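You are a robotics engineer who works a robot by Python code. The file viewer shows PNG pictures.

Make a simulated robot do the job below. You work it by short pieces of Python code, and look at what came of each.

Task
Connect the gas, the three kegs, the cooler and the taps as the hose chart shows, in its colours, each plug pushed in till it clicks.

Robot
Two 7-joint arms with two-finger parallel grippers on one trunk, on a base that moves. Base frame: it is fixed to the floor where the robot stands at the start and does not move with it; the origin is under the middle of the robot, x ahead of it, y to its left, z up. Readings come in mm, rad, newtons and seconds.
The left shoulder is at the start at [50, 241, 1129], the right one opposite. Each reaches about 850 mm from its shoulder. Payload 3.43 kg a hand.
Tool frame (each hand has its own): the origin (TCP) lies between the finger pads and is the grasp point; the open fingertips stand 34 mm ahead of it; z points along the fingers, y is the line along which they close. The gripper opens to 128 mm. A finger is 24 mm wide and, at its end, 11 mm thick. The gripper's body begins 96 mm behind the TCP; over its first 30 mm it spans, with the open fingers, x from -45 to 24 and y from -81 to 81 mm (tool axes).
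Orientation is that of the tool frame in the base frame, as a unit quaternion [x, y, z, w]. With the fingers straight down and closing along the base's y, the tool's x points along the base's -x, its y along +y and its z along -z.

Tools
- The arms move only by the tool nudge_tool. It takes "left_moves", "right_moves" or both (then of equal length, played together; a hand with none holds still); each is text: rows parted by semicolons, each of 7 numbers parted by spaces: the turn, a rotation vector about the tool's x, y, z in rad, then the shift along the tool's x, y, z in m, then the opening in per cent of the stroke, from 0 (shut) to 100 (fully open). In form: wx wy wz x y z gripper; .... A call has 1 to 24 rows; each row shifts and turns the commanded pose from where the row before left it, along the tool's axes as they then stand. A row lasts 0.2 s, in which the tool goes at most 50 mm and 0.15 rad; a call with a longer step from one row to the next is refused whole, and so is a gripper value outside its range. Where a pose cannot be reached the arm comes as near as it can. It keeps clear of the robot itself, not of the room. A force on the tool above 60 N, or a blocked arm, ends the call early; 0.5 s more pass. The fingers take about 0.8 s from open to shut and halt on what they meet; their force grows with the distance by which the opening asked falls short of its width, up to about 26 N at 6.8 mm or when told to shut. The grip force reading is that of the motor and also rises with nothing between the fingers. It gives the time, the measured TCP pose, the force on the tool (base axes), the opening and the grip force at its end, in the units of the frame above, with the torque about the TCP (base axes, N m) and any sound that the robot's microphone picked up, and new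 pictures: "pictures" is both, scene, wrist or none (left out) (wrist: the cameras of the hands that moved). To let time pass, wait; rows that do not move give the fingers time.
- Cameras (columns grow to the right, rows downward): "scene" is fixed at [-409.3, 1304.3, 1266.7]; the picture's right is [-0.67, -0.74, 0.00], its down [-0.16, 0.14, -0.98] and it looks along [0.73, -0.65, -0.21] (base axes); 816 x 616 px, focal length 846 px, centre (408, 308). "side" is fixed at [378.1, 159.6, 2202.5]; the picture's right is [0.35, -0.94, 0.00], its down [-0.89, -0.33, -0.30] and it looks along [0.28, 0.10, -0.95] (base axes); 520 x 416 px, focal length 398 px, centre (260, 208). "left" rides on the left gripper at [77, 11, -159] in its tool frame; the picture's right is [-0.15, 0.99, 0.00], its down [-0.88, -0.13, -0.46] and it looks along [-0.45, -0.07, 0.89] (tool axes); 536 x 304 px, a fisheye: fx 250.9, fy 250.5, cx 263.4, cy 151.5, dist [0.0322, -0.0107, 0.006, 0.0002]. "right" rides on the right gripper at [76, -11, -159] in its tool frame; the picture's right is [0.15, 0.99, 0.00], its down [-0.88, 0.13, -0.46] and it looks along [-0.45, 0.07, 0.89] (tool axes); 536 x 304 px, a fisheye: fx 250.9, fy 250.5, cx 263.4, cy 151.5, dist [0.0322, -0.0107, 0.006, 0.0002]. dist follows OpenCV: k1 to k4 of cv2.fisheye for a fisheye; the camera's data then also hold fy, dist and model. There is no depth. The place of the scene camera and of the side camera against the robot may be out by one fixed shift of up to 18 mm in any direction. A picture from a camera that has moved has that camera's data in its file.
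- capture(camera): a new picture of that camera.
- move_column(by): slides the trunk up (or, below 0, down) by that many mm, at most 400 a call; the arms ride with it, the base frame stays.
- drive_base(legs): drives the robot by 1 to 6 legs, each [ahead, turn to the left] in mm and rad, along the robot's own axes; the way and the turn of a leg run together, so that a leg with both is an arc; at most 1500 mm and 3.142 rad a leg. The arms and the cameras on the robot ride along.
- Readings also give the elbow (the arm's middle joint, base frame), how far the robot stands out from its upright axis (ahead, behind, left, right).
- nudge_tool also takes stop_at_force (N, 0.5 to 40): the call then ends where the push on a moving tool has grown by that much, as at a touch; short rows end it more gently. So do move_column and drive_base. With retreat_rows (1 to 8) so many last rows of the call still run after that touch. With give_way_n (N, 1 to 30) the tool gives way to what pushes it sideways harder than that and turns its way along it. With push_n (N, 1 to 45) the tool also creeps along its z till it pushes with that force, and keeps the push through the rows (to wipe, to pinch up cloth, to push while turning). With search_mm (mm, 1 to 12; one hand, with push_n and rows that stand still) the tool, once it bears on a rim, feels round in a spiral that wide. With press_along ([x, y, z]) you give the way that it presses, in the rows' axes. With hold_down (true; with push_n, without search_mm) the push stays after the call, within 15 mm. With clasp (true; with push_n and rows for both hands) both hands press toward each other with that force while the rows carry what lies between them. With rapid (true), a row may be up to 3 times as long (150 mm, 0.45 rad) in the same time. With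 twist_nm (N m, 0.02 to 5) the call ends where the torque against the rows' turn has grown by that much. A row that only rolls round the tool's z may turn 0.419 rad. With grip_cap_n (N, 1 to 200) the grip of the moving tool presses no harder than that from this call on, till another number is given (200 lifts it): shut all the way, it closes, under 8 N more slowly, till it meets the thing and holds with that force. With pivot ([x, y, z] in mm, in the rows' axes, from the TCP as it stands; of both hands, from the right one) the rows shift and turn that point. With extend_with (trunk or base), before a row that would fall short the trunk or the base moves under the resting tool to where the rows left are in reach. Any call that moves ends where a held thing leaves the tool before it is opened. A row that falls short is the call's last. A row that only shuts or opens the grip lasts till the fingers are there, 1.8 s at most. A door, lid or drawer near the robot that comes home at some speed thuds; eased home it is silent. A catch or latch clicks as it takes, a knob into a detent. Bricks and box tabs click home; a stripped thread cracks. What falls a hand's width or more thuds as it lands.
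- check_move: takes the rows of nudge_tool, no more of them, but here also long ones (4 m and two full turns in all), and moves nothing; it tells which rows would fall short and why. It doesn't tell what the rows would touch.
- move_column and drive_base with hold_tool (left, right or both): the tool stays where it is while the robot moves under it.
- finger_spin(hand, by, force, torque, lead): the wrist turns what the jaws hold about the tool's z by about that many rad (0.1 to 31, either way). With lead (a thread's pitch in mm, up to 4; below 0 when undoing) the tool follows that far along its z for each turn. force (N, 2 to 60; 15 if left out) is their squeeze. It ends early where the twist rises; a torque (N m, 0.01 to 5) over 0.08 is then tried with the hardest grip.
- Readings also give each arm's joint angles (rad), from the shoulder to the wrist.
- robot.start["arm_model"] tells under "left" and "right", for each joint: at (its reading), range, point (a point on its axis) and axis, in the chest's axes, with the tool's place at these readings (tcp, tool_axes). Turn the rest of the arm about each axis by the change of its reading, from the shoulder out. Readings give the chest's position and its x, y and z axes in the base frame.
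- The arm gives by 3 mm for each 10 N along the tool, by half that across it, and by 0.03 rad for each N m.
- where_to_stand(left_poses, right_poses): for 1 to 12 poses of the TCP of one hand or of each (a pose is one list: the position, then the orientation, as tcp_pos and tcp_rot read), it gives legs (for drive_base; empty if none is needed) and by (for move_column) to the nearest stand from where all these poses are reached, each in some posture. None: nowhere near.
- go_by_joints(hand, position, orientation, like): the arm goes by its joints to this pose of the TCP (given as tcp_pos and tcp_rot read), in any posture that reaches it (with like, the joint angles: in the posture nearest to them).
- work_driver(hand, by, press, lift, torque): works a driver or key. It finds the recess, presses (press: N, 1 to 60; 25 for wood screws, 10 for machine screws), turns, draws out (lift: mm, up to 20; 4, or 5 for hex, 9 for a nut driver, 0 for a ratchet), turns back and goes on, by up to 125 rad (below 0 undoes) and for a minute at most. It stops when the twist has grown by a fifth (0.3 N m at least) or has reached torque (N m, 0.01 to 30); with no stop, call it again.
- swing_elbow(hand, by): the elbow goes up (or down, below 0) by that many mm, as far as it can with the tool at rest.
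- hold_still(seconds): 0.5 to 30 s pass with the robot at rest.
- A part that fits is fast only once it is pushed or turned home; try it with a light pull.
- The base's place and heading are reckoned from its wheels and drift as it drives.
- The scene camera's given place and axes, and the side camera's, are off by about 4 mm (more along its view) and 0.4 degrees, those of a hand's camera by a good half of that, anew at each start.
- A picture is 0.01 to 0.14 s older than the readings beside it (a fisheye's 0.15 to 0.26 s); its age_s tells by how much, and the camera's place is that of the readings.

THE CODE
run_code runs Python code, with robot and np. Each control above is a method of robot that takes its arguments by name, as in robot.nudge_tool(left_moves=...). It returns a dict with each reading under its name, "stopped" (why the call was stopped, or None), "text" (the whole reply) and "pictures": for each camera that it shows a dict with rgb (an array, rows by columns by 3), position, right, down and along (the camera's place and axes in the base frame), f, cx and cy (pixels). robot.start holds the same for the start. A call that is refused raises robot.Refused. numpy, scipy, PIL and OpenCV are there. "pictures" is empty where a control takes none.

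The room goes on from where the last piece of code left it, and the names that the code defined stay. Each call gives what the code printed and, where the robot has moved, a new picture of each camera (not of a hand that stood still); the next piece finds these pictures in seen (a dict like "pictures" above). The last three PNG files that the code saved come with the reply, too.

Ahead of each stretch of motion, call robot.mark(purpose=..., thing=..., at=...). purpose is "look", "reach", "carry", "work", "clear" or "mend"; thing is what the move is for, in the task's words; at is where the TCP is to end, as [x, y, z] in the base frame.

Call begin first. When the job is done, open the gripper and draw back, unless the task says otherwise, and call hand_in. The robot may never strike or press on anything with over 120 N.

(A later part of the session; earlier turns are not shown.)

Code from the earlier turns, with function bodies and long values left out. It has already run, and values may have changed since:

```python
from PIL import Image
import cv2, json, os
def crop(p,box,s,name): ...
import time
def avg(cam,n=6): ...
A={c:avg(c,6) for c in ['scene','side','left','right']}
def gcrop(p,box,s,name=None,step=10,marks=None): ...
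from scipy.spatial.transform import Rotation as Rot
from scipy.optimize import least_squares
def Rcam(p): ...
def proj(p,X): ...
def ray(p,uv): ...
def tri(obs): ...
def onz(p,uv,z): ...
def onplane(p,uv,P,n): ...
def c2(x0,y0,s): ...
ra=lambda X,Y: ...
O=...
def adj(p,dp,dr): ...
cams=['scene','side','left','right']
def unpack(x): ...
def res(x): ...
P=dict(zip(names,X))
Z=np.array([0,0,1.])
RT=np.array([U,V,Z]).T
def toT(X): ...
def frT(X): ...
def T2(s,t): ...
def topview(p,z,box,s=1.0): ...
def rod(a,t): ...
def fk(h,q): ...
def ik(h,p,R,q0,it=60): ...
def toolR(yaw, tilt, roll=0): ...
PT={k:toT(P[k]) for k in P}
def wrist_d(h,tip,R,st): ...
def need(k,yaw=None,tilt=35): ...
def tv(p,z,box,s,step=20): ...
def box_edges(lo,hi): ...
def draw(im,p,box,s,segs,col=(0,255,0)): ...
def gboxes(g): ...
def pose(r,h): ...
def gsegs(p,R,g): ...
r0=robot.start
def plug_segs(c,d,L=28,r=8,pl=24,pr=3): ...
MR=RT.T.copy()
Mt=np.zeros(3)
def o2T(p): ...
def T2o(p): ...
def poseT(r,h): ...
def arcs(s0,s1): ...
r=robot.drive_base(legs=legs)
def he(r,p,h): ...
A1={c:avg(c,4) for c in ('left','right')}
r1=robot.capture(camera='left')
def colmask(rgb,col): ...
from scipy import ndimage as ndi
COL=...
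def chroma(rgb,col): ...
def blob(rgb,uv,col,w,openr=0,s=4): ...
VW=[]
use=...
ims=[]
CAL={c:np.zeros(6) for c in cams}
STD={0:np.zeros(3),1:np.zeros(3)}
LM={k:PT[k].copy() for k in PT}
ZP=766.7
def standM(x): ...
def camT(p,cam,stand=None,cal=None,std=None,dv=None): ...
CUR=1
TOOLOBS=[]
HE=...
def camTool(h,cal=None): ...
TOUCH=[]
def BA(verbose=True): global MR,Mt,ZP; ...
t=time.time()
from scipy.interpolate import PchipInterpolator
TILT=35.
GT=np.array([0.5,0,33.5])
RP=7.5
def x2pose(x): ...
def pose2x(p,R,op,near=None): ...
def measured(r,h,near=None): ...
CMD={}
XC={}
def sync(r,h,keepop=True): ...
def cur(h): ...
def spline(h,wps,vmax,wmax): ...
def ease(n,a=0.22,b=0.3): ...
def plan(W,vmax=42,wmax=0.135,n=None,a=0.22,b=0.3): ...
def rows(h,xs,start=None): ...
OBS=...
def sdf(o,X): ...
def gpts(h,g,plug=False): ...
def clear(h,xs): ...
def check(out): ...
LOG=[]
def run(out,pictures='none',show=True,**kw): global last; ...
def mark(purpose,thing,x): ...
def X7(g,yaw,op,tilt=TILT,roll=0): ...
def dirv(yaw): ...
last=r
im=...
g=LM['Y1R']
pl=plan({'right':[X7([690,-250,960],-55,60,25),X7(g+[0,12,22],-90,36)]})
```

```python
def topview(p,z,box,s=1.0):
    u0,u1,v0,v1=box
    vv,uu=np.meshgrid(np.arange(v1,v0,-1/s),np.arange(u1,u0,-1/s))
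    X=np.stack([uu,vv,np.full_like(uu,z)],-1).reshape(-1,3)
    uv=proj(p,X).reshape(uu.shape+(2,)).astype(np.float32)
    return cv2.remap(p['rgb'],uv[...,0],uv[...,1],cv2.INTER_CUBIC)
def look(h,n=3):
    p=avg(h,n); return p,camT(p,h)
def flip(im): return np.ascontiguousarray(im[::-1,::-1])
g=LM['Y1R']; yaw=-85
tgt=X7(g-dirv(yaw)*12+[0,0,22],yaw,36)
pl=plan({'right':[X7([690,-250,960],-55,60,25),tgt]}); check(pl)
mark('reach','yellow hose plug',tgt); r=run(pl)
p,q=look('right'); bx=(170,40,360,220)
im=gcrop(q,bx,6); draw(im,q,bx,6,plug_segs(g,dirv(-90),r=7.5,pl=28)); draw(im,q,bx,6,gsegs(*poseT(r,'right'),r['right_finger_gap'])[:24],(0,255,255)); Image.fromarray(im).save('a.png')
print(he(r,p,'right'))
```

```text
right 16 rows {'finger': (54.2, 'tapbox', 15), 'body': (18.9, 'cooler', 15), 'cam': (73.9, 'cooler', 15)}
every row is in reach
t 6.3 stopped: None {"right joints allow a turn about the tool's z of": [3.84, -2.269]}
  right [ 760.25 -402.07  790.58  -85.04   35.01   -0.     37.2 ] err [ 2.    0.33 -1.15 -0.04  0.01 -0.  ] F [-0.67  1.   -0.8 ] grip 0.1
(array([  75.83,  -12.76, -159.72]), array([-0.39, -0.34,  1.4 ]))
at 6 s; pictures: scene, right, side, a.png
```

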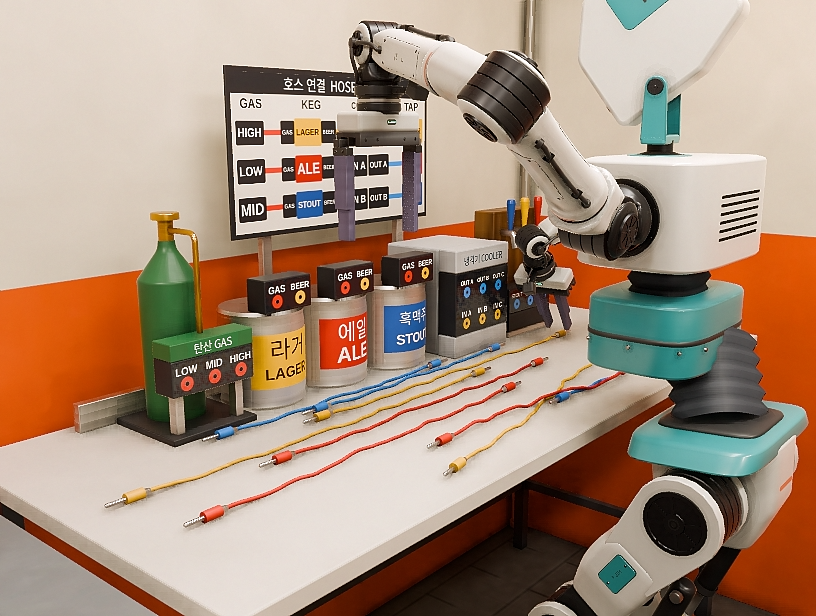

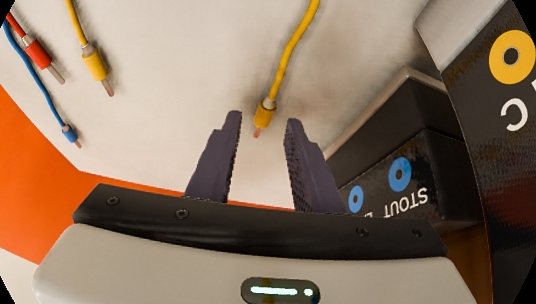

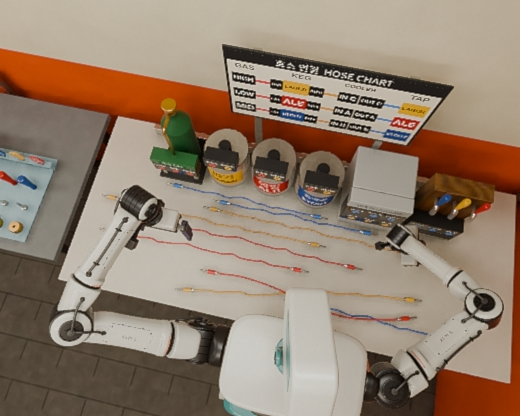

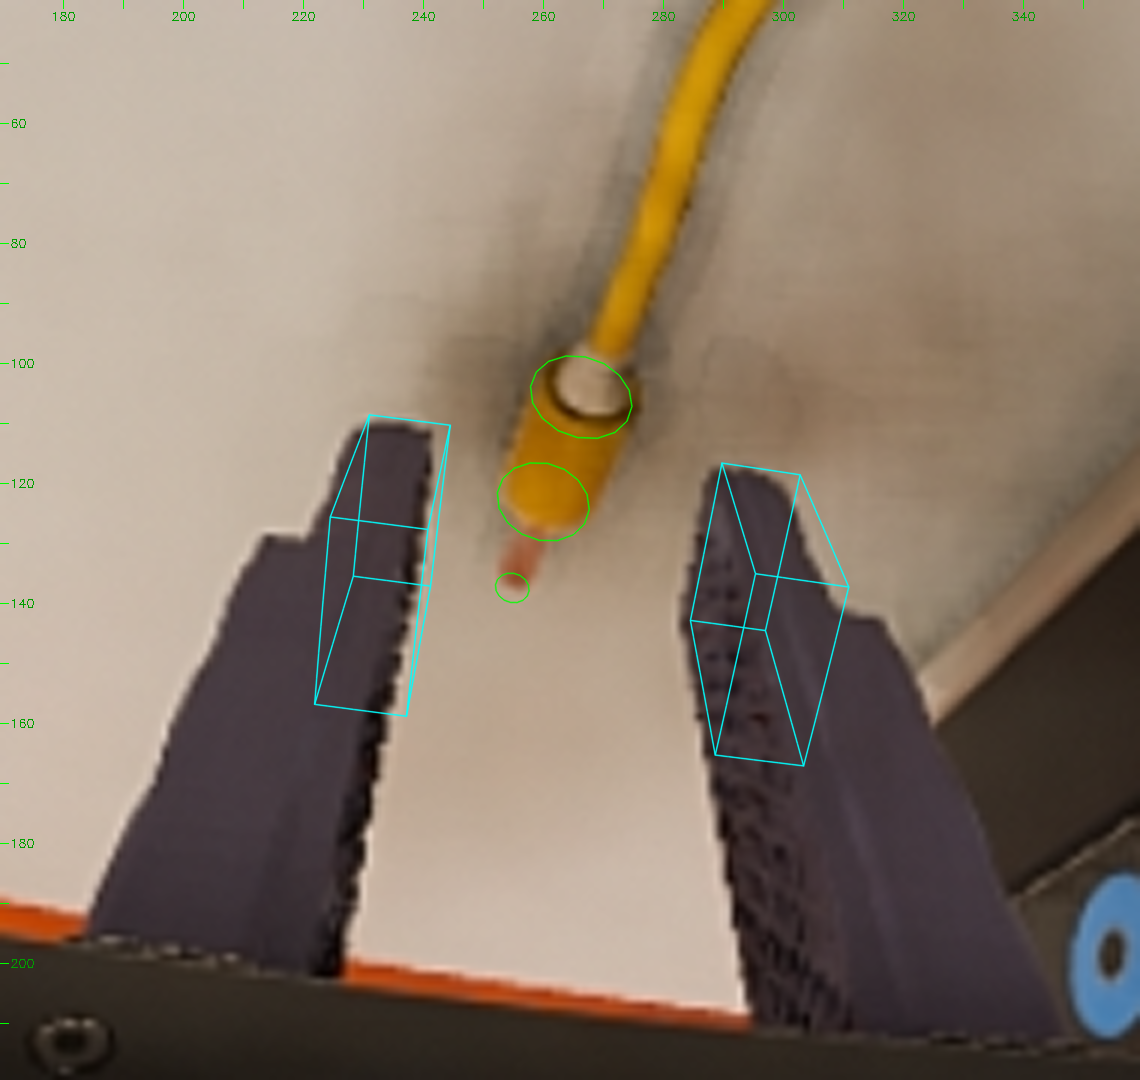

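```python
HE['right']=(np.array([76.4,-11,-159.5]),HE['right'][1]); HE['left']=(np.array([77.4,11,-159.5]),HE['left'][1])
def camTCP(p,h):
    R=Rcam(p)@HE[h][1].T; return p['position']-R@HE[h][0],R
def sync(r,h,keepop=True):
    p=robot.capture(camera=h)['pictures'][h]; CMD[h]=camTCP(p,h); XC[h]=cur(h)
def real(p,h):
    a,R=camTCP(p,h); return pose2x(o2T(a),MR@R,XC[h][6],XC[h])
print(real(p,'right'),XC['right'])
def ringpts(k,rad=13,n=24):
    t=np.linspace(0,2*np.pi,n,endpoint=False); return LM[k]+rad*(np.outer(np.cos(t),[0,1,0])+np.outer(np.sin(t),[0,0,1]))
def facepatch(q,k,w=22,s=6):
    a=(np.arange(2*w*s)+0.5)/s-w; vv,zz=np.meshgrid(-a,-a)
    X=LM[k]+np.stack([0*vv,vv,zz],-1).reshape(-1,3); uv=proj(q,X).reshape(vv.shape+(2,)).astype(np.float32)
    return cv2.remap(q['rgb'],uv[...,0],uv[...,1],cv2.INTER_CUBIC),vv,zz
RR=12.5
def sockfit(q,k,w=22,s=6):
    # circle fitted to the ring's outer edge in the socket's own face plane; robust to hidden parts
    im,vv,zz=facepatch(q,k,w,s); c=cv2.GaussianBlur(chroma(im,COL[k]),(0,0),1.5); g=im.astype(float).mean(2)
    cen=np.zeros(2); rad=RR; rr=np.arange(6,20,0.1)
    for it in range(3):
        pts=[]
        for t in np.linspace(0,2*np.pi,72,endpoint=False):
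            Pp=cen+np.outer(rr,[np.cos(t),np.sin(t)]); co=[(w-Pp[:,1])*s-0.5,(w-Pp[:,0])*s-0.5]
            pr=ndi.map_coordinates(c,co,order=1,mode='nearest'); d=-np.gradient(pr); i=np.argmax(d)
            if 8<i<len(rr)-15 and pr[max(i-20,0)]-pr[min(i+20,len(rr)-1)]>35 and pr[min(i+20,len(rr)-1)]<45:
                j=slice(max(i-12,0),i+13); wt=np.clip(d[j]-0.4*d[i],0,None); pts.append((Pp[j]*wt[:,None]).sum(0)/wt.sum())
        if len(pts)<14: return None,im
        pts=np.array(pts)
        sol=least_squares(lambda x:np.r_[np.linalg.norm(pts-x[:2],axis=1)-x[2],(x[2]-RR)*2],np.r_[cen,rad],loss='cauchy',f_scale=0.25); cen,rad=sol.x[:2],sol.x[2]
    nin=int((np.abs(sol.fun[:-1])<0.5).sum())
    im=np.ascontiguousarray(im); cv2.circle(im,(int((w-cen[0])*s*16-8),int((w-cen[1])*s*16-8)),int(rad*s*16),(0,255,0),1,cv2.LINE_AA,4); cv2.putText(im,k,(4,14),0,0.5,(0,255,0),1)
    return dict(d=cen,rad=rad,n=nin,uv=proj(q,LM[k]+[0,cen[0],cen[1]])[0]),im
def addview(p,h,ks,extra={},name='b.png',sig=0.35,minn=24):
    q=camT(p,h); ob=dict(extra); ims=[]
    for k in ks:
        f,im=sockfit(q,k); ims.append(im)
        print(' ',k,None if f is None else (f['d'],round(f['rad'],2),f['n']))
        if f and f['n']>=minn: ob[k]=f['uv']
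    if ims and name: Image.fromarray(np.hstack(ims)).save(name)
    VW.append(dict(cam=h,p=p,stand=CUR,obs=ob,sig=sig)); return ob
ex={}
for k in ('Y3R','R3R','B3R'):
    uv=proj(q,LM[k])[0]; ex[k]=blob(q['rgb'],uv,COL[k],22,openr=4); print(k,ex[k]-uv)
ex={'Y1R':proj(q,LM['Y1R'])[0]+[1.0,-0.3]}
addview(p,'right',['TS','TL','IC'],ex)
cr=c2(170,40,6); gp=r['right_finger_gap']/2
TOOLOBS+=[('right',np.array([12,-gp,34]),np.array(cr(434,424))),('right',np.array([12,gp,34]),np.array(cr(711,464))),('right',np.array([-12,gp,34]),np.array(cr(682,610)))]
for h,X,uv in TOOLOBS: print(proj(camTool(h),X)[0]-uv)
ims=[]
for h in ('left','right'):
    ct_=camTool(h); ct_['rgb']=A1[h]['rgb']
    row=[]
    for sy in (-1,1):
        c=proj(ct_,[0,sy*68,34])[0].astype(int); bx=(c[0]-22,c[1]-22,c[0]+22,c[1]+22); im=gcrop(ct_,bx,12,step=5)
        draw(im,ct_,bx,12,gsegs(np.zeros(3),np.eye(3),128)[:24]); row.append(im); print(h,bx)
    ims.append(np.hstack(row))
Image.fromarray(np.vstack(ims)).save('c.png')
```

```text
[ 758.34 -402.44  790.86  -85.07   34.94   -0.04   36.  ] [ 758.24 -402.39  791.73  -85.     35.      0.     36.  ]
Y3R [3.53 2.04]
R3R [2.87 0.9 ]
B3R [2.89 1.04]
  TS (array([-3.3 , -0.79]), np.float64(12.18), 69)
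  TL (array([-3.68, -0.8 ]), np.float64(12.17), 52)
  IC (array([-3.04, -0.82]), np.float64(12.09), 72)
[0.19 0.26]
[-0.63 -0.15]
[-0.96  1.75]
left (np.int64(164), np.int64(117), np.int64(208), np.int64(161))
left (np.int64(321), np.int64(95), np.int64(365), np.int64(139))
right (np.int64(160), np.int64(95), np.int64(204), np.int64(139))
right (np.int64(318), np.int64(116), np.int64(362), np.int64(160))
at 6 s; pictures: b.png, c.png
```

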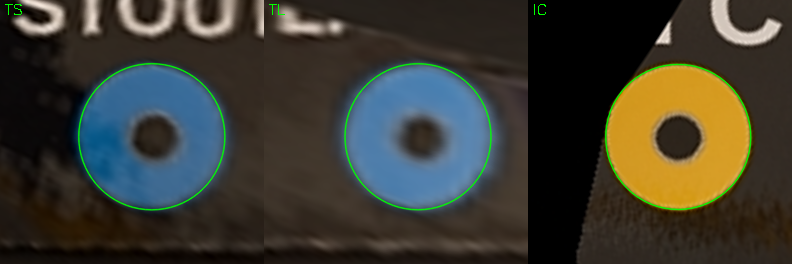

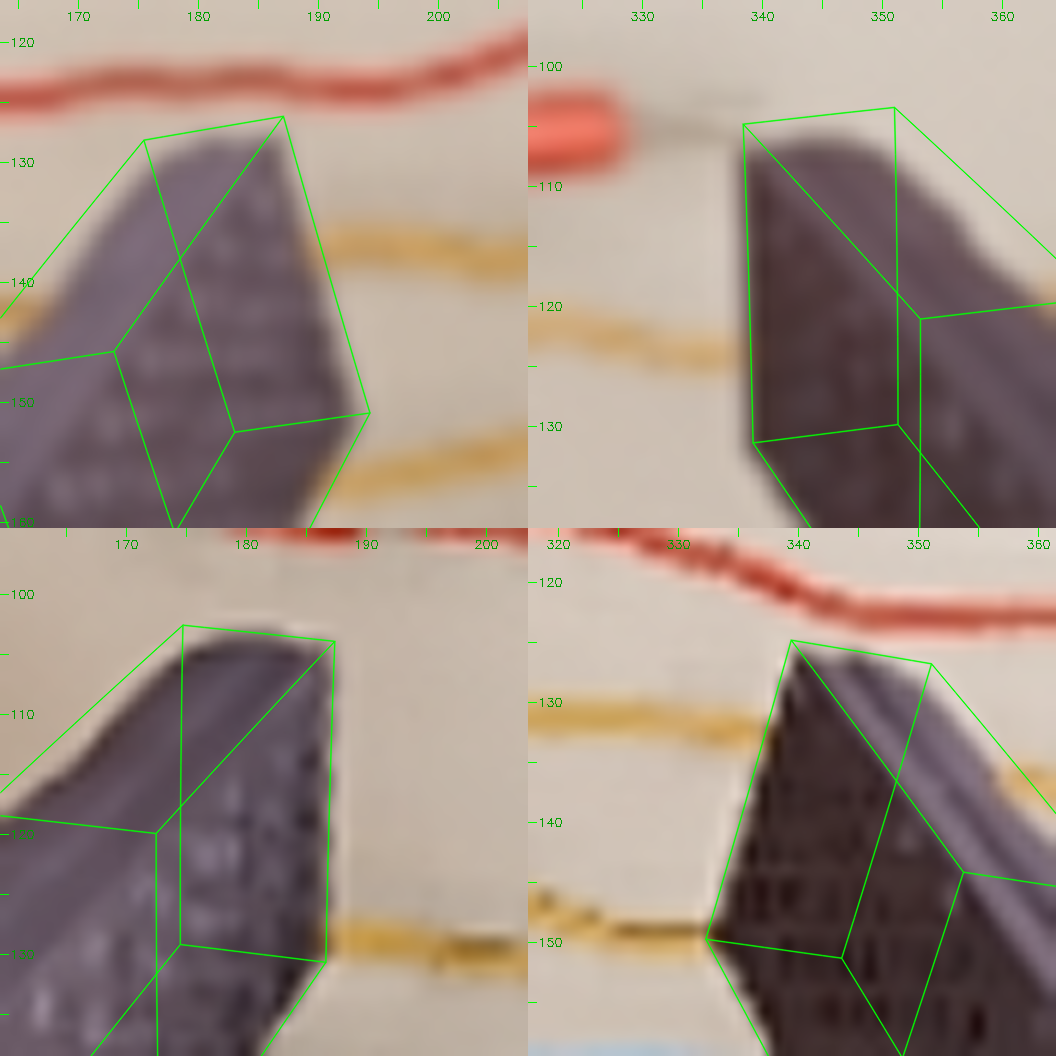

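```python
RR=12.1
TOOLOBS[:]=[(h,np.array([X[0]*0.95,X[1],X[2]]),uv) for h,X,uv in TOOLOBS[:2]]
for h,l in (('left',[(186.8,128.0),(193.3,150.3),(338.2,106.8),(338.6,131.5)]),('right',[(187.2,104.6),(186.8,130.0),(339.3,125.8),(332.6,149.5)])):
    for X,uv in zip([(11.4,-64,34),(-11.4,-64,34),(11.4,64,34),(-11.4,64,34)],l): TOOLOBS.append((h,np.array(X,float),np.array(uv)))
BA()
for k in ('Y1R','IC','TS','TL'): print(k,LM[k])
q=camT(p,'right'); print({k:proj(q,LM[k])[0]-uv for k,uv in VW[-1]['obs'].items()})
print(cur('right'))
```

```text
cost 44.1 n 386 ZP 767.82
scene [ 7.93  1.21  0.3  -1.69  2.45 -1.19]
side [ 2.2  14.29 -2.51 -3.94  0.01  4.02]
left [ 1.27 -1.13 -0.39 -5.06 -0.76 -1.52]
right [-0.46  0.28 -0.19 -2.5   2.46  2.18]
{0: array([0., 0., 0.]), 1: array([-2.77, -2.19, -0.07])}
Y1R [ 761.62 -416.29  767.67]
IC [ 834.89 -249.53  832.74]
TS [ 850.66 -355.83  837.94]
TL [ 849.31 -413.75  837.94]
{'Y1R': array([0.  , 0.12]), 'TS': array([ 0.5 , -0.23]), 'TL': array([ 0.75, -0.3 ]), 'IC': array([ 0.69, -0.43])}
[ 759.48 -402.11  791.73  -84.98   35.     -0.     36.  ]
at 6 s; pictures: none, as the robot has not moved
```

```python
g=LM['Y1R'].copy(); g[2]=ZP
xs=[X7(g-dirv(yaw)*7+[0,0,16],yaw,32),X7(g-dirv(yaw)*2+[0,0,8],yaw,30),X7(g+[0,0,3],yaw,30)]+[X7(g+[0,0,dz],yaw,30) for dz in (1.5,0,-1.5,-3,-4.5)]
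mark('reach','yellow hose plug',X7(g,yaw,30)); r=run({'right':np.array(xs)},stop_at_force=3)
print(r['text'])
p,q=look('right'); print(real(p,'right'))
bx=(200,60,330,190)
im=gcrop(q,bx,8); draw(im,q,bx,8,plug_segs(g,dirv(-90),r=7.5,pl=26)); Image.fromarray(im).save('a.png')
```

```text
t 8.8 stopped: stopped in row 8 (right hand): the force on the tool changed by as much as was asked; the commanded pose now lies on the row's line, as far along as the tool got {"right joints allow a turn about the tool's z of": [3.84, -2.269], 'stopped in row 8 (right hand)': "the force on the tool changed by as much as was asked; the commanded pose now lies on the row's line, as far along as the tool got"}
  right [ 762.9  -415.66  766.86  -84.91   34.97    0.06   29.5 ] err [ 1.28  0.63  3.54  0.09 -0.03  0.06] F [1.07 0.46 0.9 ] grip 0.0
time_s: 8.8
left_tcp_pos: [532.0, 500.3, 1138.4]
left_tcp_rot: [-0.07, 0.998, 0.0, 0.0]
left_ft_force: [1.1, 0.5, 0.4]
left_ft_torque: [0.02, -0.04, 0.01]
left_finger_gap: 127.8
left_grasp_force: 0.1
left_joint angles: [0.183, 2.117, 0.251, 1.854, 2.232, -1.801, 0.382]
left_elbow: [248.0, 557.0, 1296.4]
right_tcp_pos: [810.0, -288.8, 794.6]
right_tcp_rot: [0.595, 0.745, -0.187, 0.235]
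right_ft_force: [1.0, 0.6, 0.9]
right_ft_torque: [0.0, 0.05, 0.01]
right_finger_gap: 29.5
right_grasp_force: 0.0
right_joint angles: [1.677, 0.794, -2.18, 1.656, -1.972, 1.487, -0.688]
right_elbow: [616.3, -356.7, 1139.4]
right joints allow a turn about the tool's z of: [3.84, -2.269]
trunk travel left (down, up): [-299.0, 102.0]
robot x, y, heading: [277.4, 53.1, 0.144]
stands out: [541.0, 280.0, 575.0, 525.0]
chest position: [276.9, 49.3, 1127.8]
chest axes: [[0.9903, 0.1389, 0.0], [-0.1389, 0.9903, 0.0], [0.0, 0.0, 1.0]]
stopped in row 8 (right hand): the force on the tool changed by as much as was asked; the commanded pose now lies on the row's line, as far along as the tool got
[ 759.89 -415.66  766.78  -84.89   35.01    0.07   30.  ]
at 9 s; pictures: scene, right, side, a.png
```

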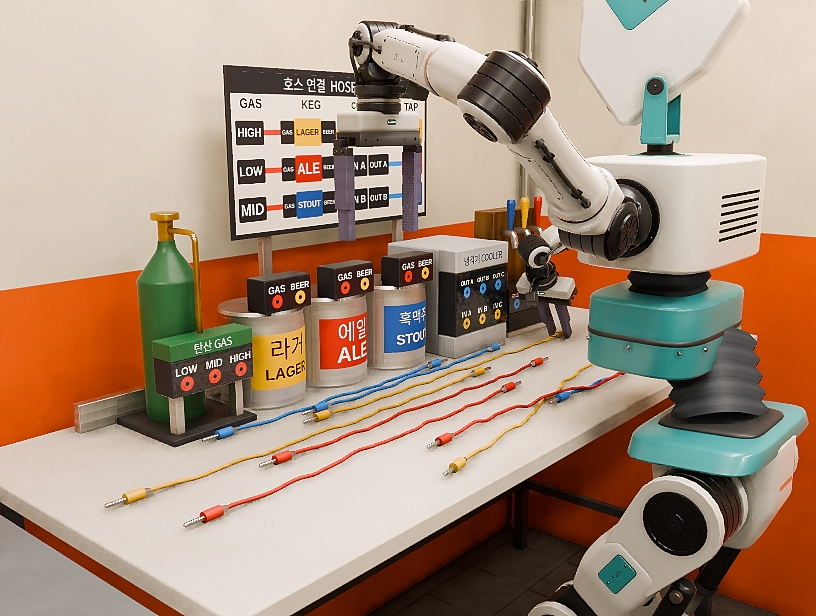

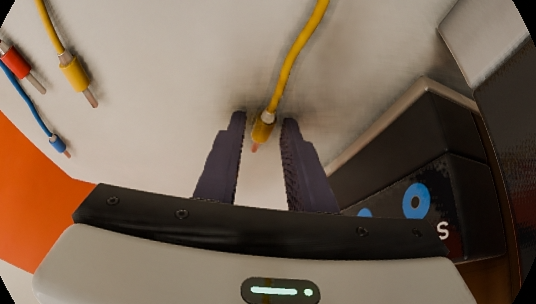

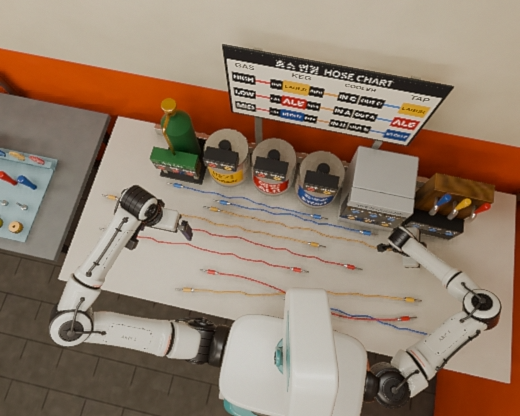

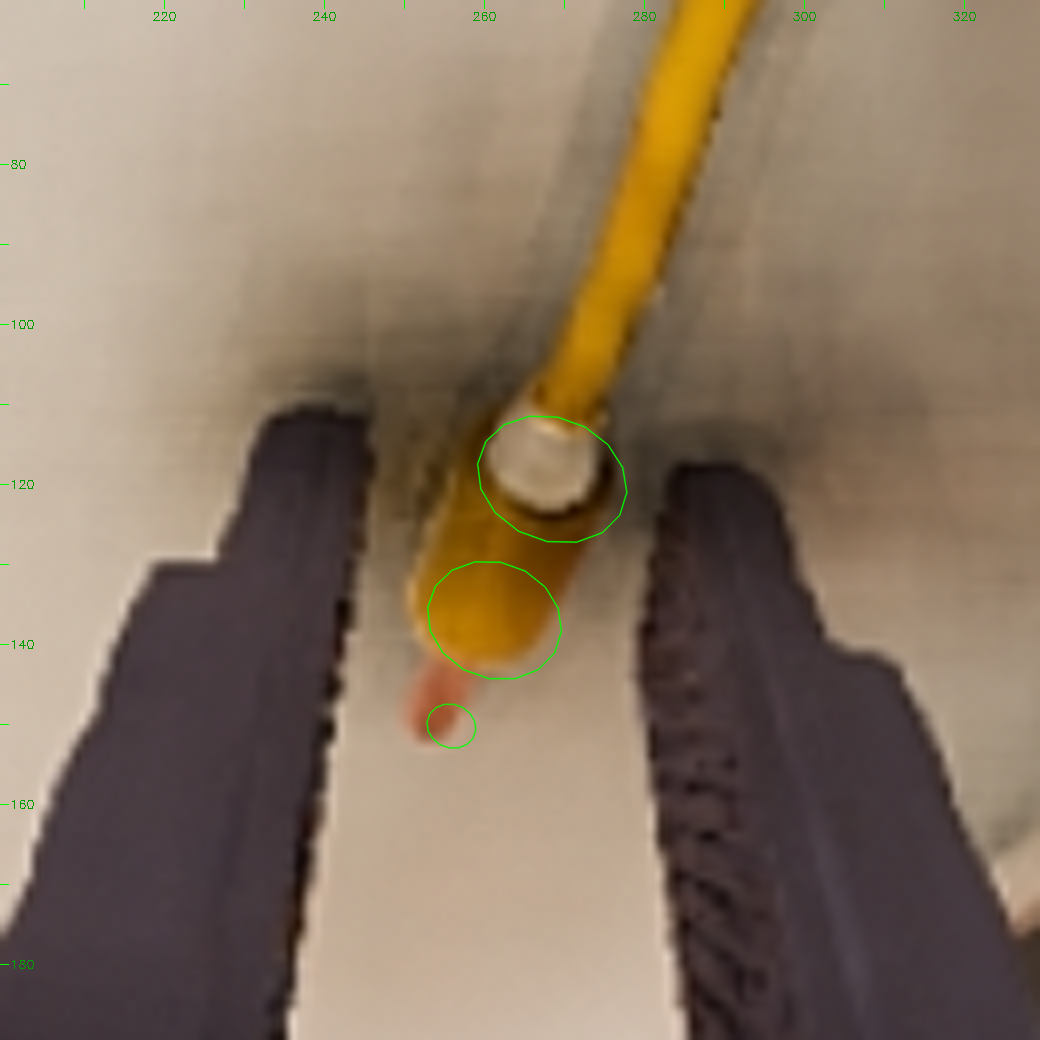

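```python
def fuse(h,p,gain=0.35):
    # pose readings carry noise: blend the commanded pose with the two noisy readings
    a,R=camTCP(p,h); b,Rb=pose(last,h); m=(a+b)/2; c,Rc=CMD[h]
    w=(Rot.from_matrix(R@Rc.T).as_rotvec()+Rot.from_matrix(Rb@Rc.T).as_rotvec())/2
    CMD[h]=(c+gain*(m-c),Rot.from_rotvec(gain*w).as_matrix()@Rc)
    est=CMD[h][0]+0.35*(m-CMD[h][0]); Re=Rot.from_rotvec(0.6*w).as_matrix()@Rc
    p=dict(p); p['position']=est+Re@HE[h][0]; Rk=Re@HE[h][1]; p['right'],p['down'],p['along']=Rk[:,0],Rk[:,1],Rk[:,2]
    return p
FT={}
def look(h,n=3):
    p=avg(h,n); key=(h,len(LOG)); p=fuse(h,p,0 if key in FT else 0.3); FT[key]=1; XC[h]=cur(h)
    return p,camT(p,h)
def sync(r,h,line=None):
    p=robot.capture(camera=h)['pictures'][h]; a,R=camTCP(p,h); b,Rb=pose(r,h); m=(a+b)/2
    if line is None: CMD[h]=(m,Rot.from_matrix([R,Rb]).mean().as_matrix())
    else:
        d=MR.T@np.array(line,float); c,Rc=CMD[h]; CMD[h]=(c+d*np.dot(m-c,d),Rc)
    XC[h]=cur(h)
def run(out,show=True,line=None,**kw):
    global last
    n=len(next(iter(out.values())))
    for i in range(0,n,24):
        a={};e={}
        for h,xs in out.items(): a[h+'_moves'],e[h]=rows(h,xs[i:i+24])
        r=robot.nudge_tool(**a,**kw); last=r; LOG.append(r)
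        for h in out: CMD[h]=e[h]; XC[h]=np.array(out[h][i:i+24][-1],float)
        if r['stopped']: break
    if show:
        print('t',r['time_s'],'stopped:',r['stopped'],{k:v for k,v in r.items() if k not in robot.start and k!='pictures' and 'joints allow' not in k and not k.startswith('stopped in')})
        for h in out: m=measured(r,h,XC[h]); print(' ',h,m,'err',(m-XC[h])[:6],'F',MR@np.array(r[h+'_ft_force']),'grip',r[h+'_grasp_force'])
    if r['stopped'] or 'push_n' in kw or 'give_way_n' in kw:
        for h in out: sync(r,h,line)
    return r
pt,Rt=x2pose(X7([761.5,-416.1,766.8],yaw,30)); CMD['right']=(T2o(pt),MR.T@Rt); XC['right']=cur('right')
x=XC['right'].copy(); x[2]+=0.3; x[6]=0
mark('reach','yellow hose plug',x); r=run({'right':np.array([x]*5)})
p,q=look('right')
def inhand(h,p,name='a.png',c=None,pitch=0,bx=None,s=9):
    ct_=camTool(h); ct_['rgb']=p['rgb']; R=toolR(0,TILT); d=R.T@np.array([np.cos(np.radians(pitch)),0,np.sin(np.radians(pitch))])
    cc=proj(ct_,GT)[0].astype(int); bx=bx or (cc[0]-45,cc[1]-40,cc[0]+45,cc[1]+60)
    im0=gcrop(ct_,bx,s); im=im0.copy(); c=GT if c is None else c
    e1=np.array([0,1.,0]); e2=np.cross(d,e1); S=[]
    for s_,rr in ((14,7.5),(-14,7.5),(39,3)):
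        pts=[c+d*s_+rr*(np.cos(t)*e1+np.sin(t)*e2) for t in np.linspace(0,2*np.pi,17)]; S+=list(zip(pts[:-1],pts[1:]))
    draw(im,ct_,bx,s,S); im=np.hstack([im0,im])
    if name: Image.fromarray(im).save(name)
    return im
_=inhand('right',p)
```

```text
t 10.3 stopped: None {'left_mean force': [-0.06, 0.32, -0.19], 'right_mean force': [0.17, -0.16, 0.3]}
  right [ 762.85 -415.7   767.08  -84.94   35.04   -0.03   14.5 ] err [ 1.35  0.4  -0.02  0.06  0.04 -0.03] F [-0.52 -0.13  0.3 ] grip 25.6
at 10 s; pictures: scene, right, side, a.png
```

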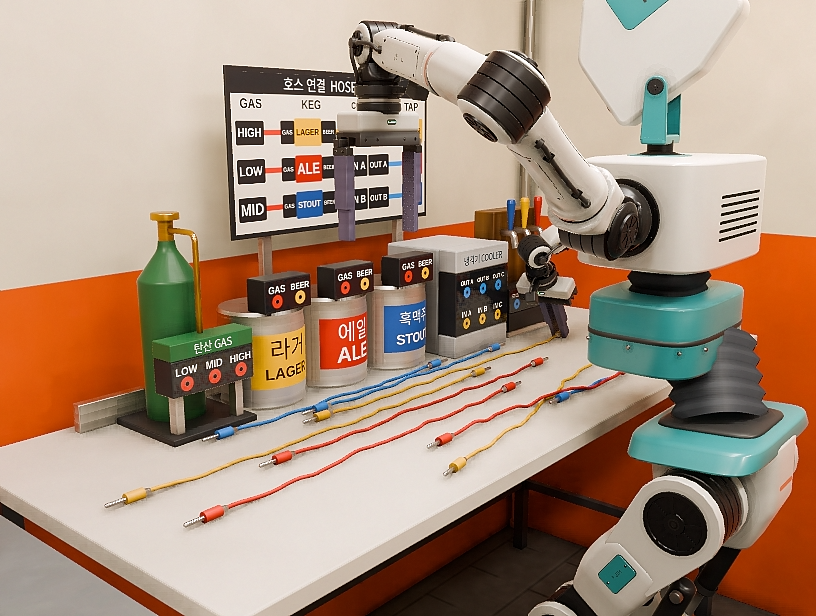

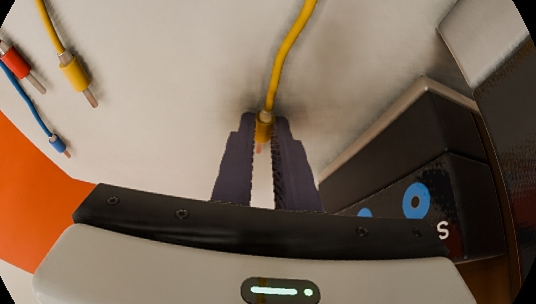

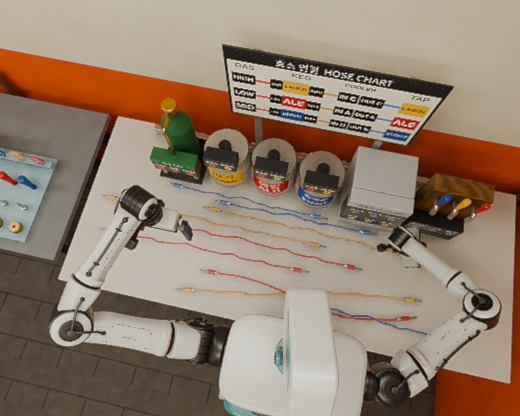

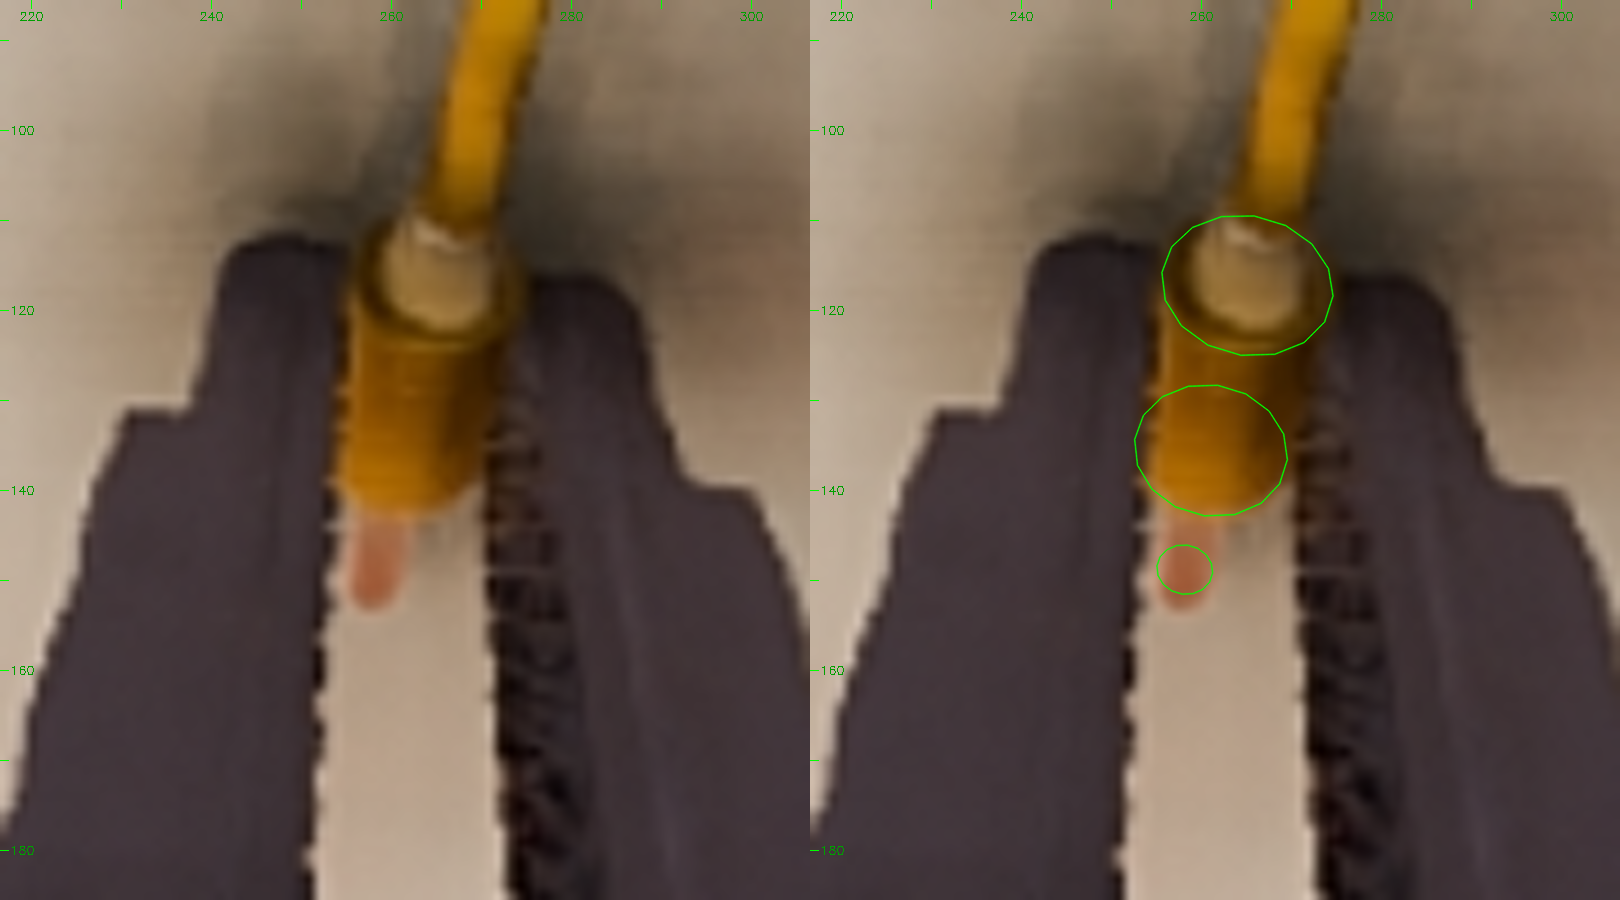

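```python
TIP=44.
FY={k:0. for k in LM}; FY.update(TS=-1.3,TL=-1.3,TA=-1.3,LG=0.7,LB=0.7,AG=0.7,AB=0.7,SG=0.6,SB=0.6)
def pre(k,gap=12,op=0,dz=0): return X7(LM[k]-dirv(FY[k])*(TIP+gap)+[0,0,dz],FY[k],op)
tgt=pre('IC',14)
pl=plan({'right':[X7([752,-400,805],-76,0),X7([742,-330,838],-36,0),X7([758,-262,838],-5,0),tgt]},vmax=36,wmax=0.125); check(pl)
mark('carry','yellow hose plug to cooler IN C',tgt); r=run(pl)
p,q=look('right'); _=inhand('right',p)
addview(p,'right',['IA','IB','IC','TS','TL','TA'])
```

```text
right 14 rows {'finger': (45.6, 'cooler', 13), 'body': (26.0, 'cooler', 0), 'cam': (81.9, 'cooler', 0)}
every row is in reach
t 13.6 stopped: None {}
  right [ 777.65 -249.68  833.85   -0.2    35.24    0.14   14.5 ] err [ 0.76 -0.16  1.12 -0.2   0.24  0.14] F [ 0.23  0.17 -0.7 ] grip 25.8
  IA (array([0.89, 2.13]), np.float64(12.12), 69)
  IB (array([1.52, 1.89]), np.float64(12.09), 49)
  IC (array([2.05, 1.82]), np.float64(11.9), 38)
  TS (array([2.6 , 1.81]), np.float64(12.0), 71)
  TL (array([2.78, 1.91]), np.float64(12.03), 65)
  TA (array([3.04, 1.86]), np.float64(12.07), 57)
at 14 s; pictures: scene, right, side, a.png, b.png
```

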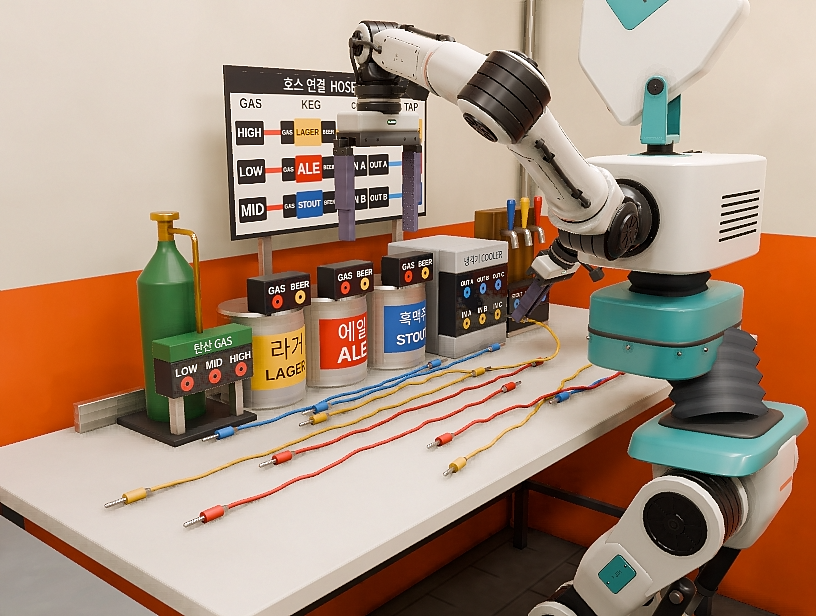

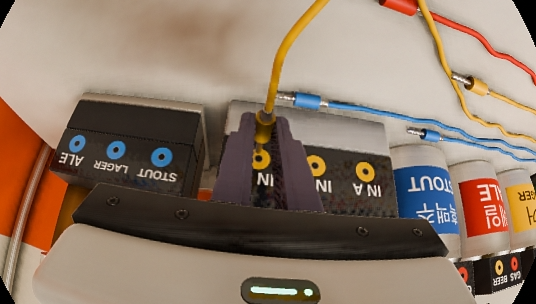

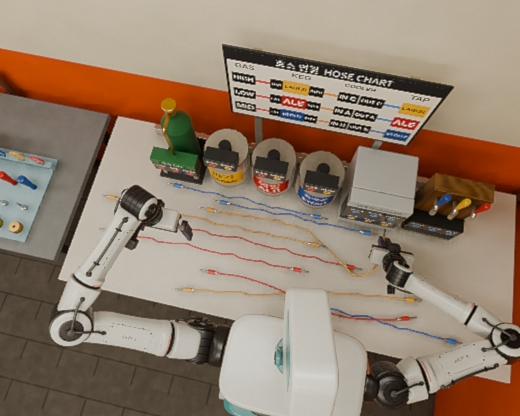

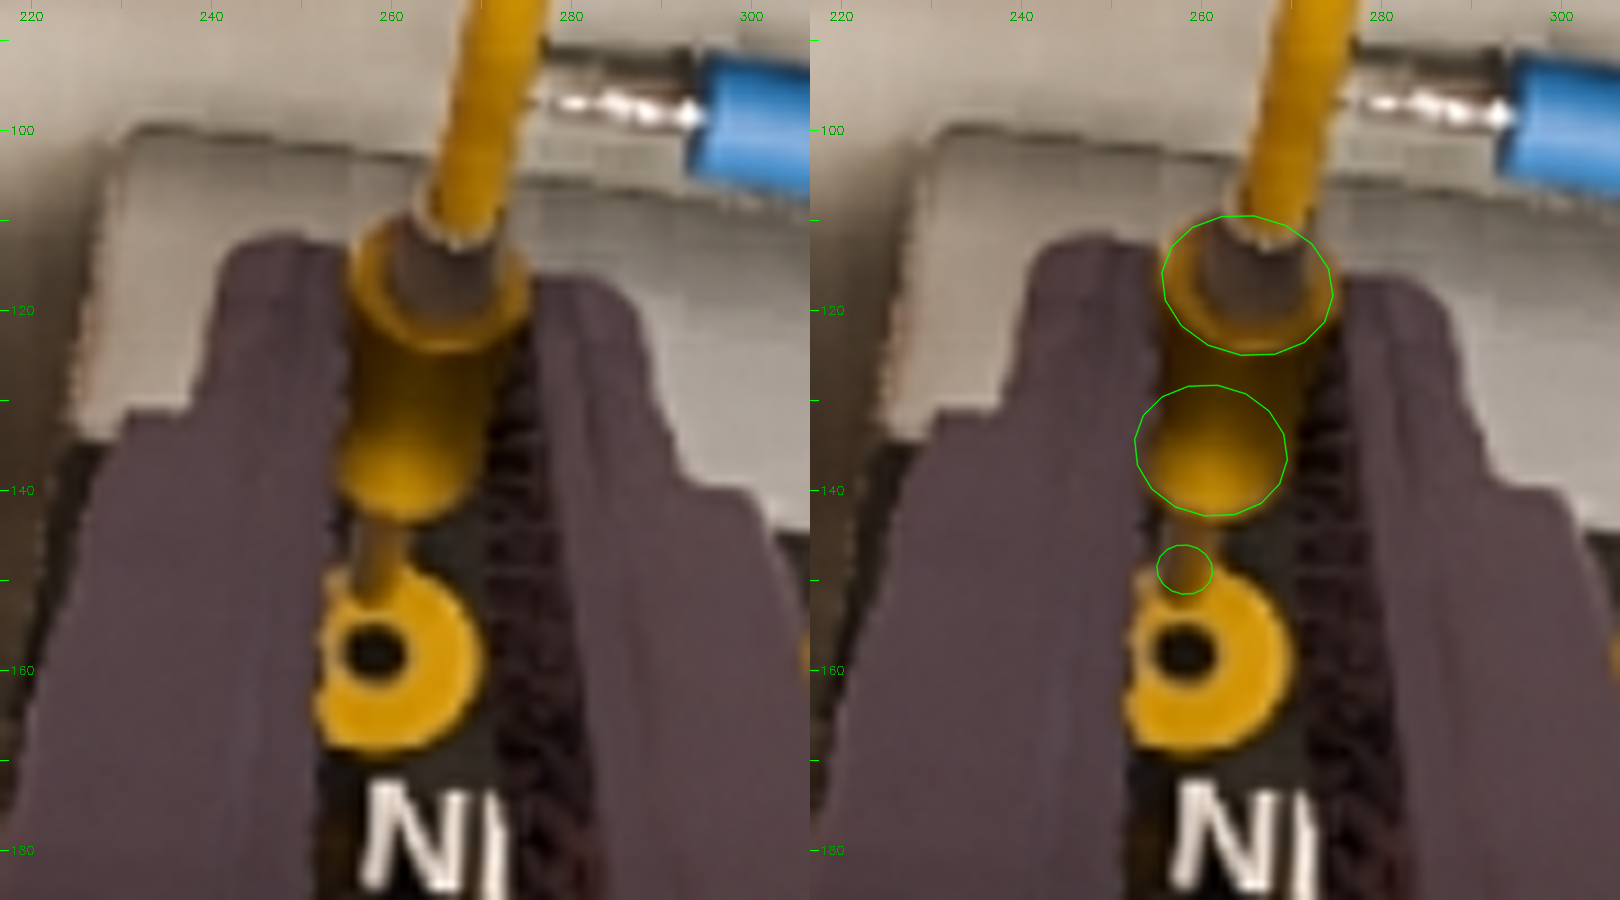

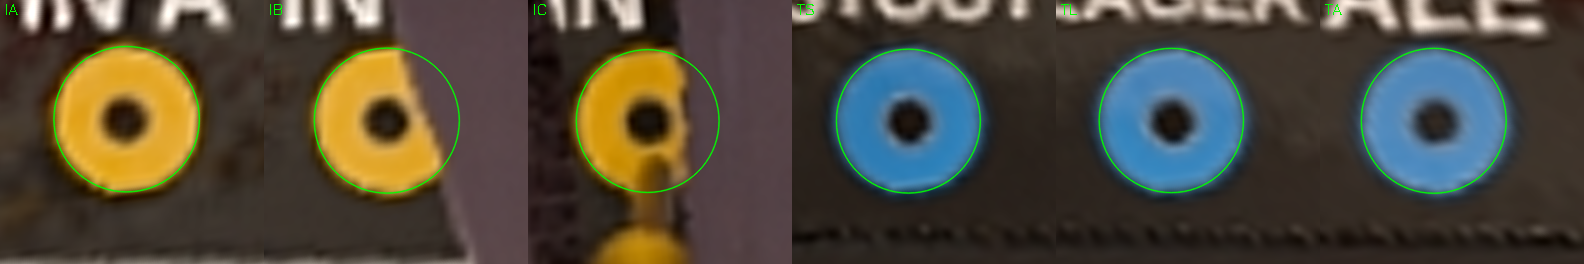

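```python
import inspect
DV={}
def BA(verbose=True):
    global ZP,MR,Mt
    L=list(LM); st=[s for s in STD if s>0]; nv=len(VW)
    def un(x):
        cal={c:x[6*i:6*i+6] for i,c in enumerate(cams)}; i=24
        std={0:np.zeros(3)}
        for s in st: std[s]=x[i:i+3]; i+=3
        zp=x[i]; i+=1
        dv=x[i:i+6*nv].reshape(-1,6); i+=6*nv
        return cal,std,zp,dv,dict(zip(L,x[i:].reshape(-1,3)))
    def f(x):
        cal,std,zp,dv,lm=un(x); r=[]
        for c in cams: r+=[cal[c][:3]/(11 if c in('scene','side') else 1.5),cal[c][3:]/(0.006 if c in('scene','side') else 0.004)]
        for s in st: r.append(std[s]/[8,8,0.015])
        r.append((dv/[0.8,0.8,0.8,0.0015,0.0015,0.0015]).ravel())
        for v,d in zip(VW,dv):
            if not v['obs']: continue
            q=adj(camT(v['p'],v['cam'],v['stand'],cal,std),d[:3],d[3:]); ks=list(v['obs'])
            r.append(((proj(q,np.array([lm[k] for k in ks]))-np.array([v['obs'][k] for k in ks]))/v.get('sig',0.35)).ravel())
        r.append(np.array([(lm[k][2]-zp)/0.4 for k in L if k[1].isdigit()])); r.append([(zp-767.4)/0.6])
        for g in (('LOW','MID','HIGH'),('LG','LB','AG','AB','SG','SB'),('OA','OB','OC'),('IA','IB','IC'),('TS','TL','TA')):
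            z=np.array([lm[k][2] for k in g]); r.append((z-z.mean())/0.2)
        for g in (('LOW','MID','HIGH'),('OA','OB','OC'),('IA','IB','IC'),('TS','TL','TA')): r.append((lm[g[0]]+lm[g[2]]-2*lm[g[1]])/0.2)
        for a,b in (('OA','IA'),('OB','IB'),('OC','IC')): r.append((lm[a]-lm[b])[:2]/0.2)
        for h in ('left','right'):
            o=[(X,uv) for hh,X,uv in TOOLOBS if hh==h]; r.append(((proj(camTool(h,cal),np.array([a for a,b in o]))-np.array([b for a,b in o]))/0.6).ravel())
        for k,s,X,sg in TOUCH:
            M,t=standM(std[s]); r.append(((M@X+t)-lm[k])/sg)
        return np.concatenate(r)
    x0=np.concatenate([CAL[c] for c in cams]+[STD[s] for s in st]+[[ZP]]+[v.get('dv',np.zeros(6)) for v in VW]+[LM[k] for k in L])
    s=least_squares(f,x0,x_scale='jac',loss='soft_l1',f_scale=2,max_nfev=12)
    cal,std,ZP,dv,lm=un(s.x); CAL.update(cal); STD.update(std); LM.update(lm); MR,Mt=standM(STD[CUR])
    for v,d in zip(VW,dv): v['dv']=d
    for h in CMD: XC[h]=cur(h)
    if verbose:
        print('cost',round(s.cost,1),'n',len(s.fun),'ZP',round(ZP,2),'dv',dv[-1]*[1,1,1,1e3,1e3,1e3])
        for c in cams[2:]: print(c,CAL[c]*[1,1,1,1e3,1e3,1e3])
        print({k:v*[1,1,1e3] for k,v in STD.items()})
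def viewT(v): return adj(camT(v['p'],v['cam'],v['stand']),v['dv'][:3],v['dv'][3:])
def tool_of(q,h):
    c=camTool(h); R=Rcam(q)@Rcam(c).T; return q['position']-R@c['position'],R
def tipest(h,uv,s=41.):
    # centre of the pin's round end in the tool frame: on the pixel's ray, s mm ahead of the grip point
    d=toolR(0,TILT).T@np.array([1.,0,0]); return onplane(camTool(h),uv,GT+d*s,d)
def aim(h,k,uvtip,v=None):
    v=v or VW[-1]; q=viewT(v); tp,tR=tool_of(q,h); tt=tipest(h,uvtip); tipT=tp+tR@tt
    d=dirv(FY[k]); S_=onplane(q,v['obs'][k],LM[k],d) if k in v['obs'] else LM[k]
    e=S_-tipT; gap=e@d-3; lat=e-d*(e@d)
    print('tip off its line (ahead,left,up)',toolR(0,TILT)@(tt-GT),'gap',round(gap,1),'lateral fix',lat,'socket',S_)
    return gap,lat
VW[4+2]['sig']=0.5; VW[-1]['sig']=0.25
BA()
for k in ('IA','IB','IC','TS','TL','TA'): print(k,LM[k],proj(viewT(VW[-1]),LM[k])[0]-VW[-1]['obs'][k])
gap,lat=aim('right','IC',(257.8,150.1))
```

```text
cost 43.0 n 426 ZP 767.78 dv [-0.65 -0.9  -1.02 -0.25  1.01 -0.71]
left [ 1.15 -0.93 -0.39 -4.05 -0.05 -2.84]
right [-0.6   0.16 -0.05 -2.87  3.23  0.96]
{0: array([0., 0., 0.]), 1: array([-2.22, -1.34, -0.22])}
IA [ 835.51 -127.54  832.9 ] [ 0.04 -0.07]
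IB [ 835.49 -187.64  832.88] [-0.02  0.02]
IC [ 835.48 -247.74  832.86] [-0.05 -0.02]
TS [ 851.6  -353.9   838.04] [-0.04 -0.01]
TL [ 850.46 -411.97  838.05] [ 0.01 -0.06]
TA [ 849.33 -470.02  838.04] [-0. -0.]
tip off its line (ahead,left,up) [41.    0.02  0.44] gap 14.3 lateral fix [0.   2.23 0.13] socket [ 835.48 -247.69  832.87]
at 14 s; pictures: none, as the robot has not moved
```

```python
x0=cur('right'); d=dirv(0)
def along(x0,lat,ss,d,op=0,latf=None):
    xs=[]
    for i,s in enumerate(ss):
        x=x0.copy(); x[:3]+=d*s+lat*(1 if latf is None or i>=len(latf) else latf[i]); x[6]=op; xs.append(x)
    return np.array(xs)
xs=along(x0,lat,[3.5,7.5,11,14,17,20,24,28],d,latf=[0.6,1])
mark('work','yellow hose plug into cooler IN C',xs[-1]); r=run({'right':xs},stop_at_force=6,line=d)
p,q=look('right'); _=inhand('right',p); print('depth',(cur('right')-x0)[0]-gap, r['right_ft_torque'])
```

```text
t 15.5 stopped: None {}
  right [ 803.78 -246.65  834.17   -0.32   34.99    0.19   14.5 ] err [-1.91 -0.13  0.93 -0.25 -0.09  0.14] F [-4.51 -0.5   1.3 ] grip 26.3
depth 13.028014714710139 [0.0, 0.05, 0.01]
at 16 s; pictures: scene, right, side, a.png
```

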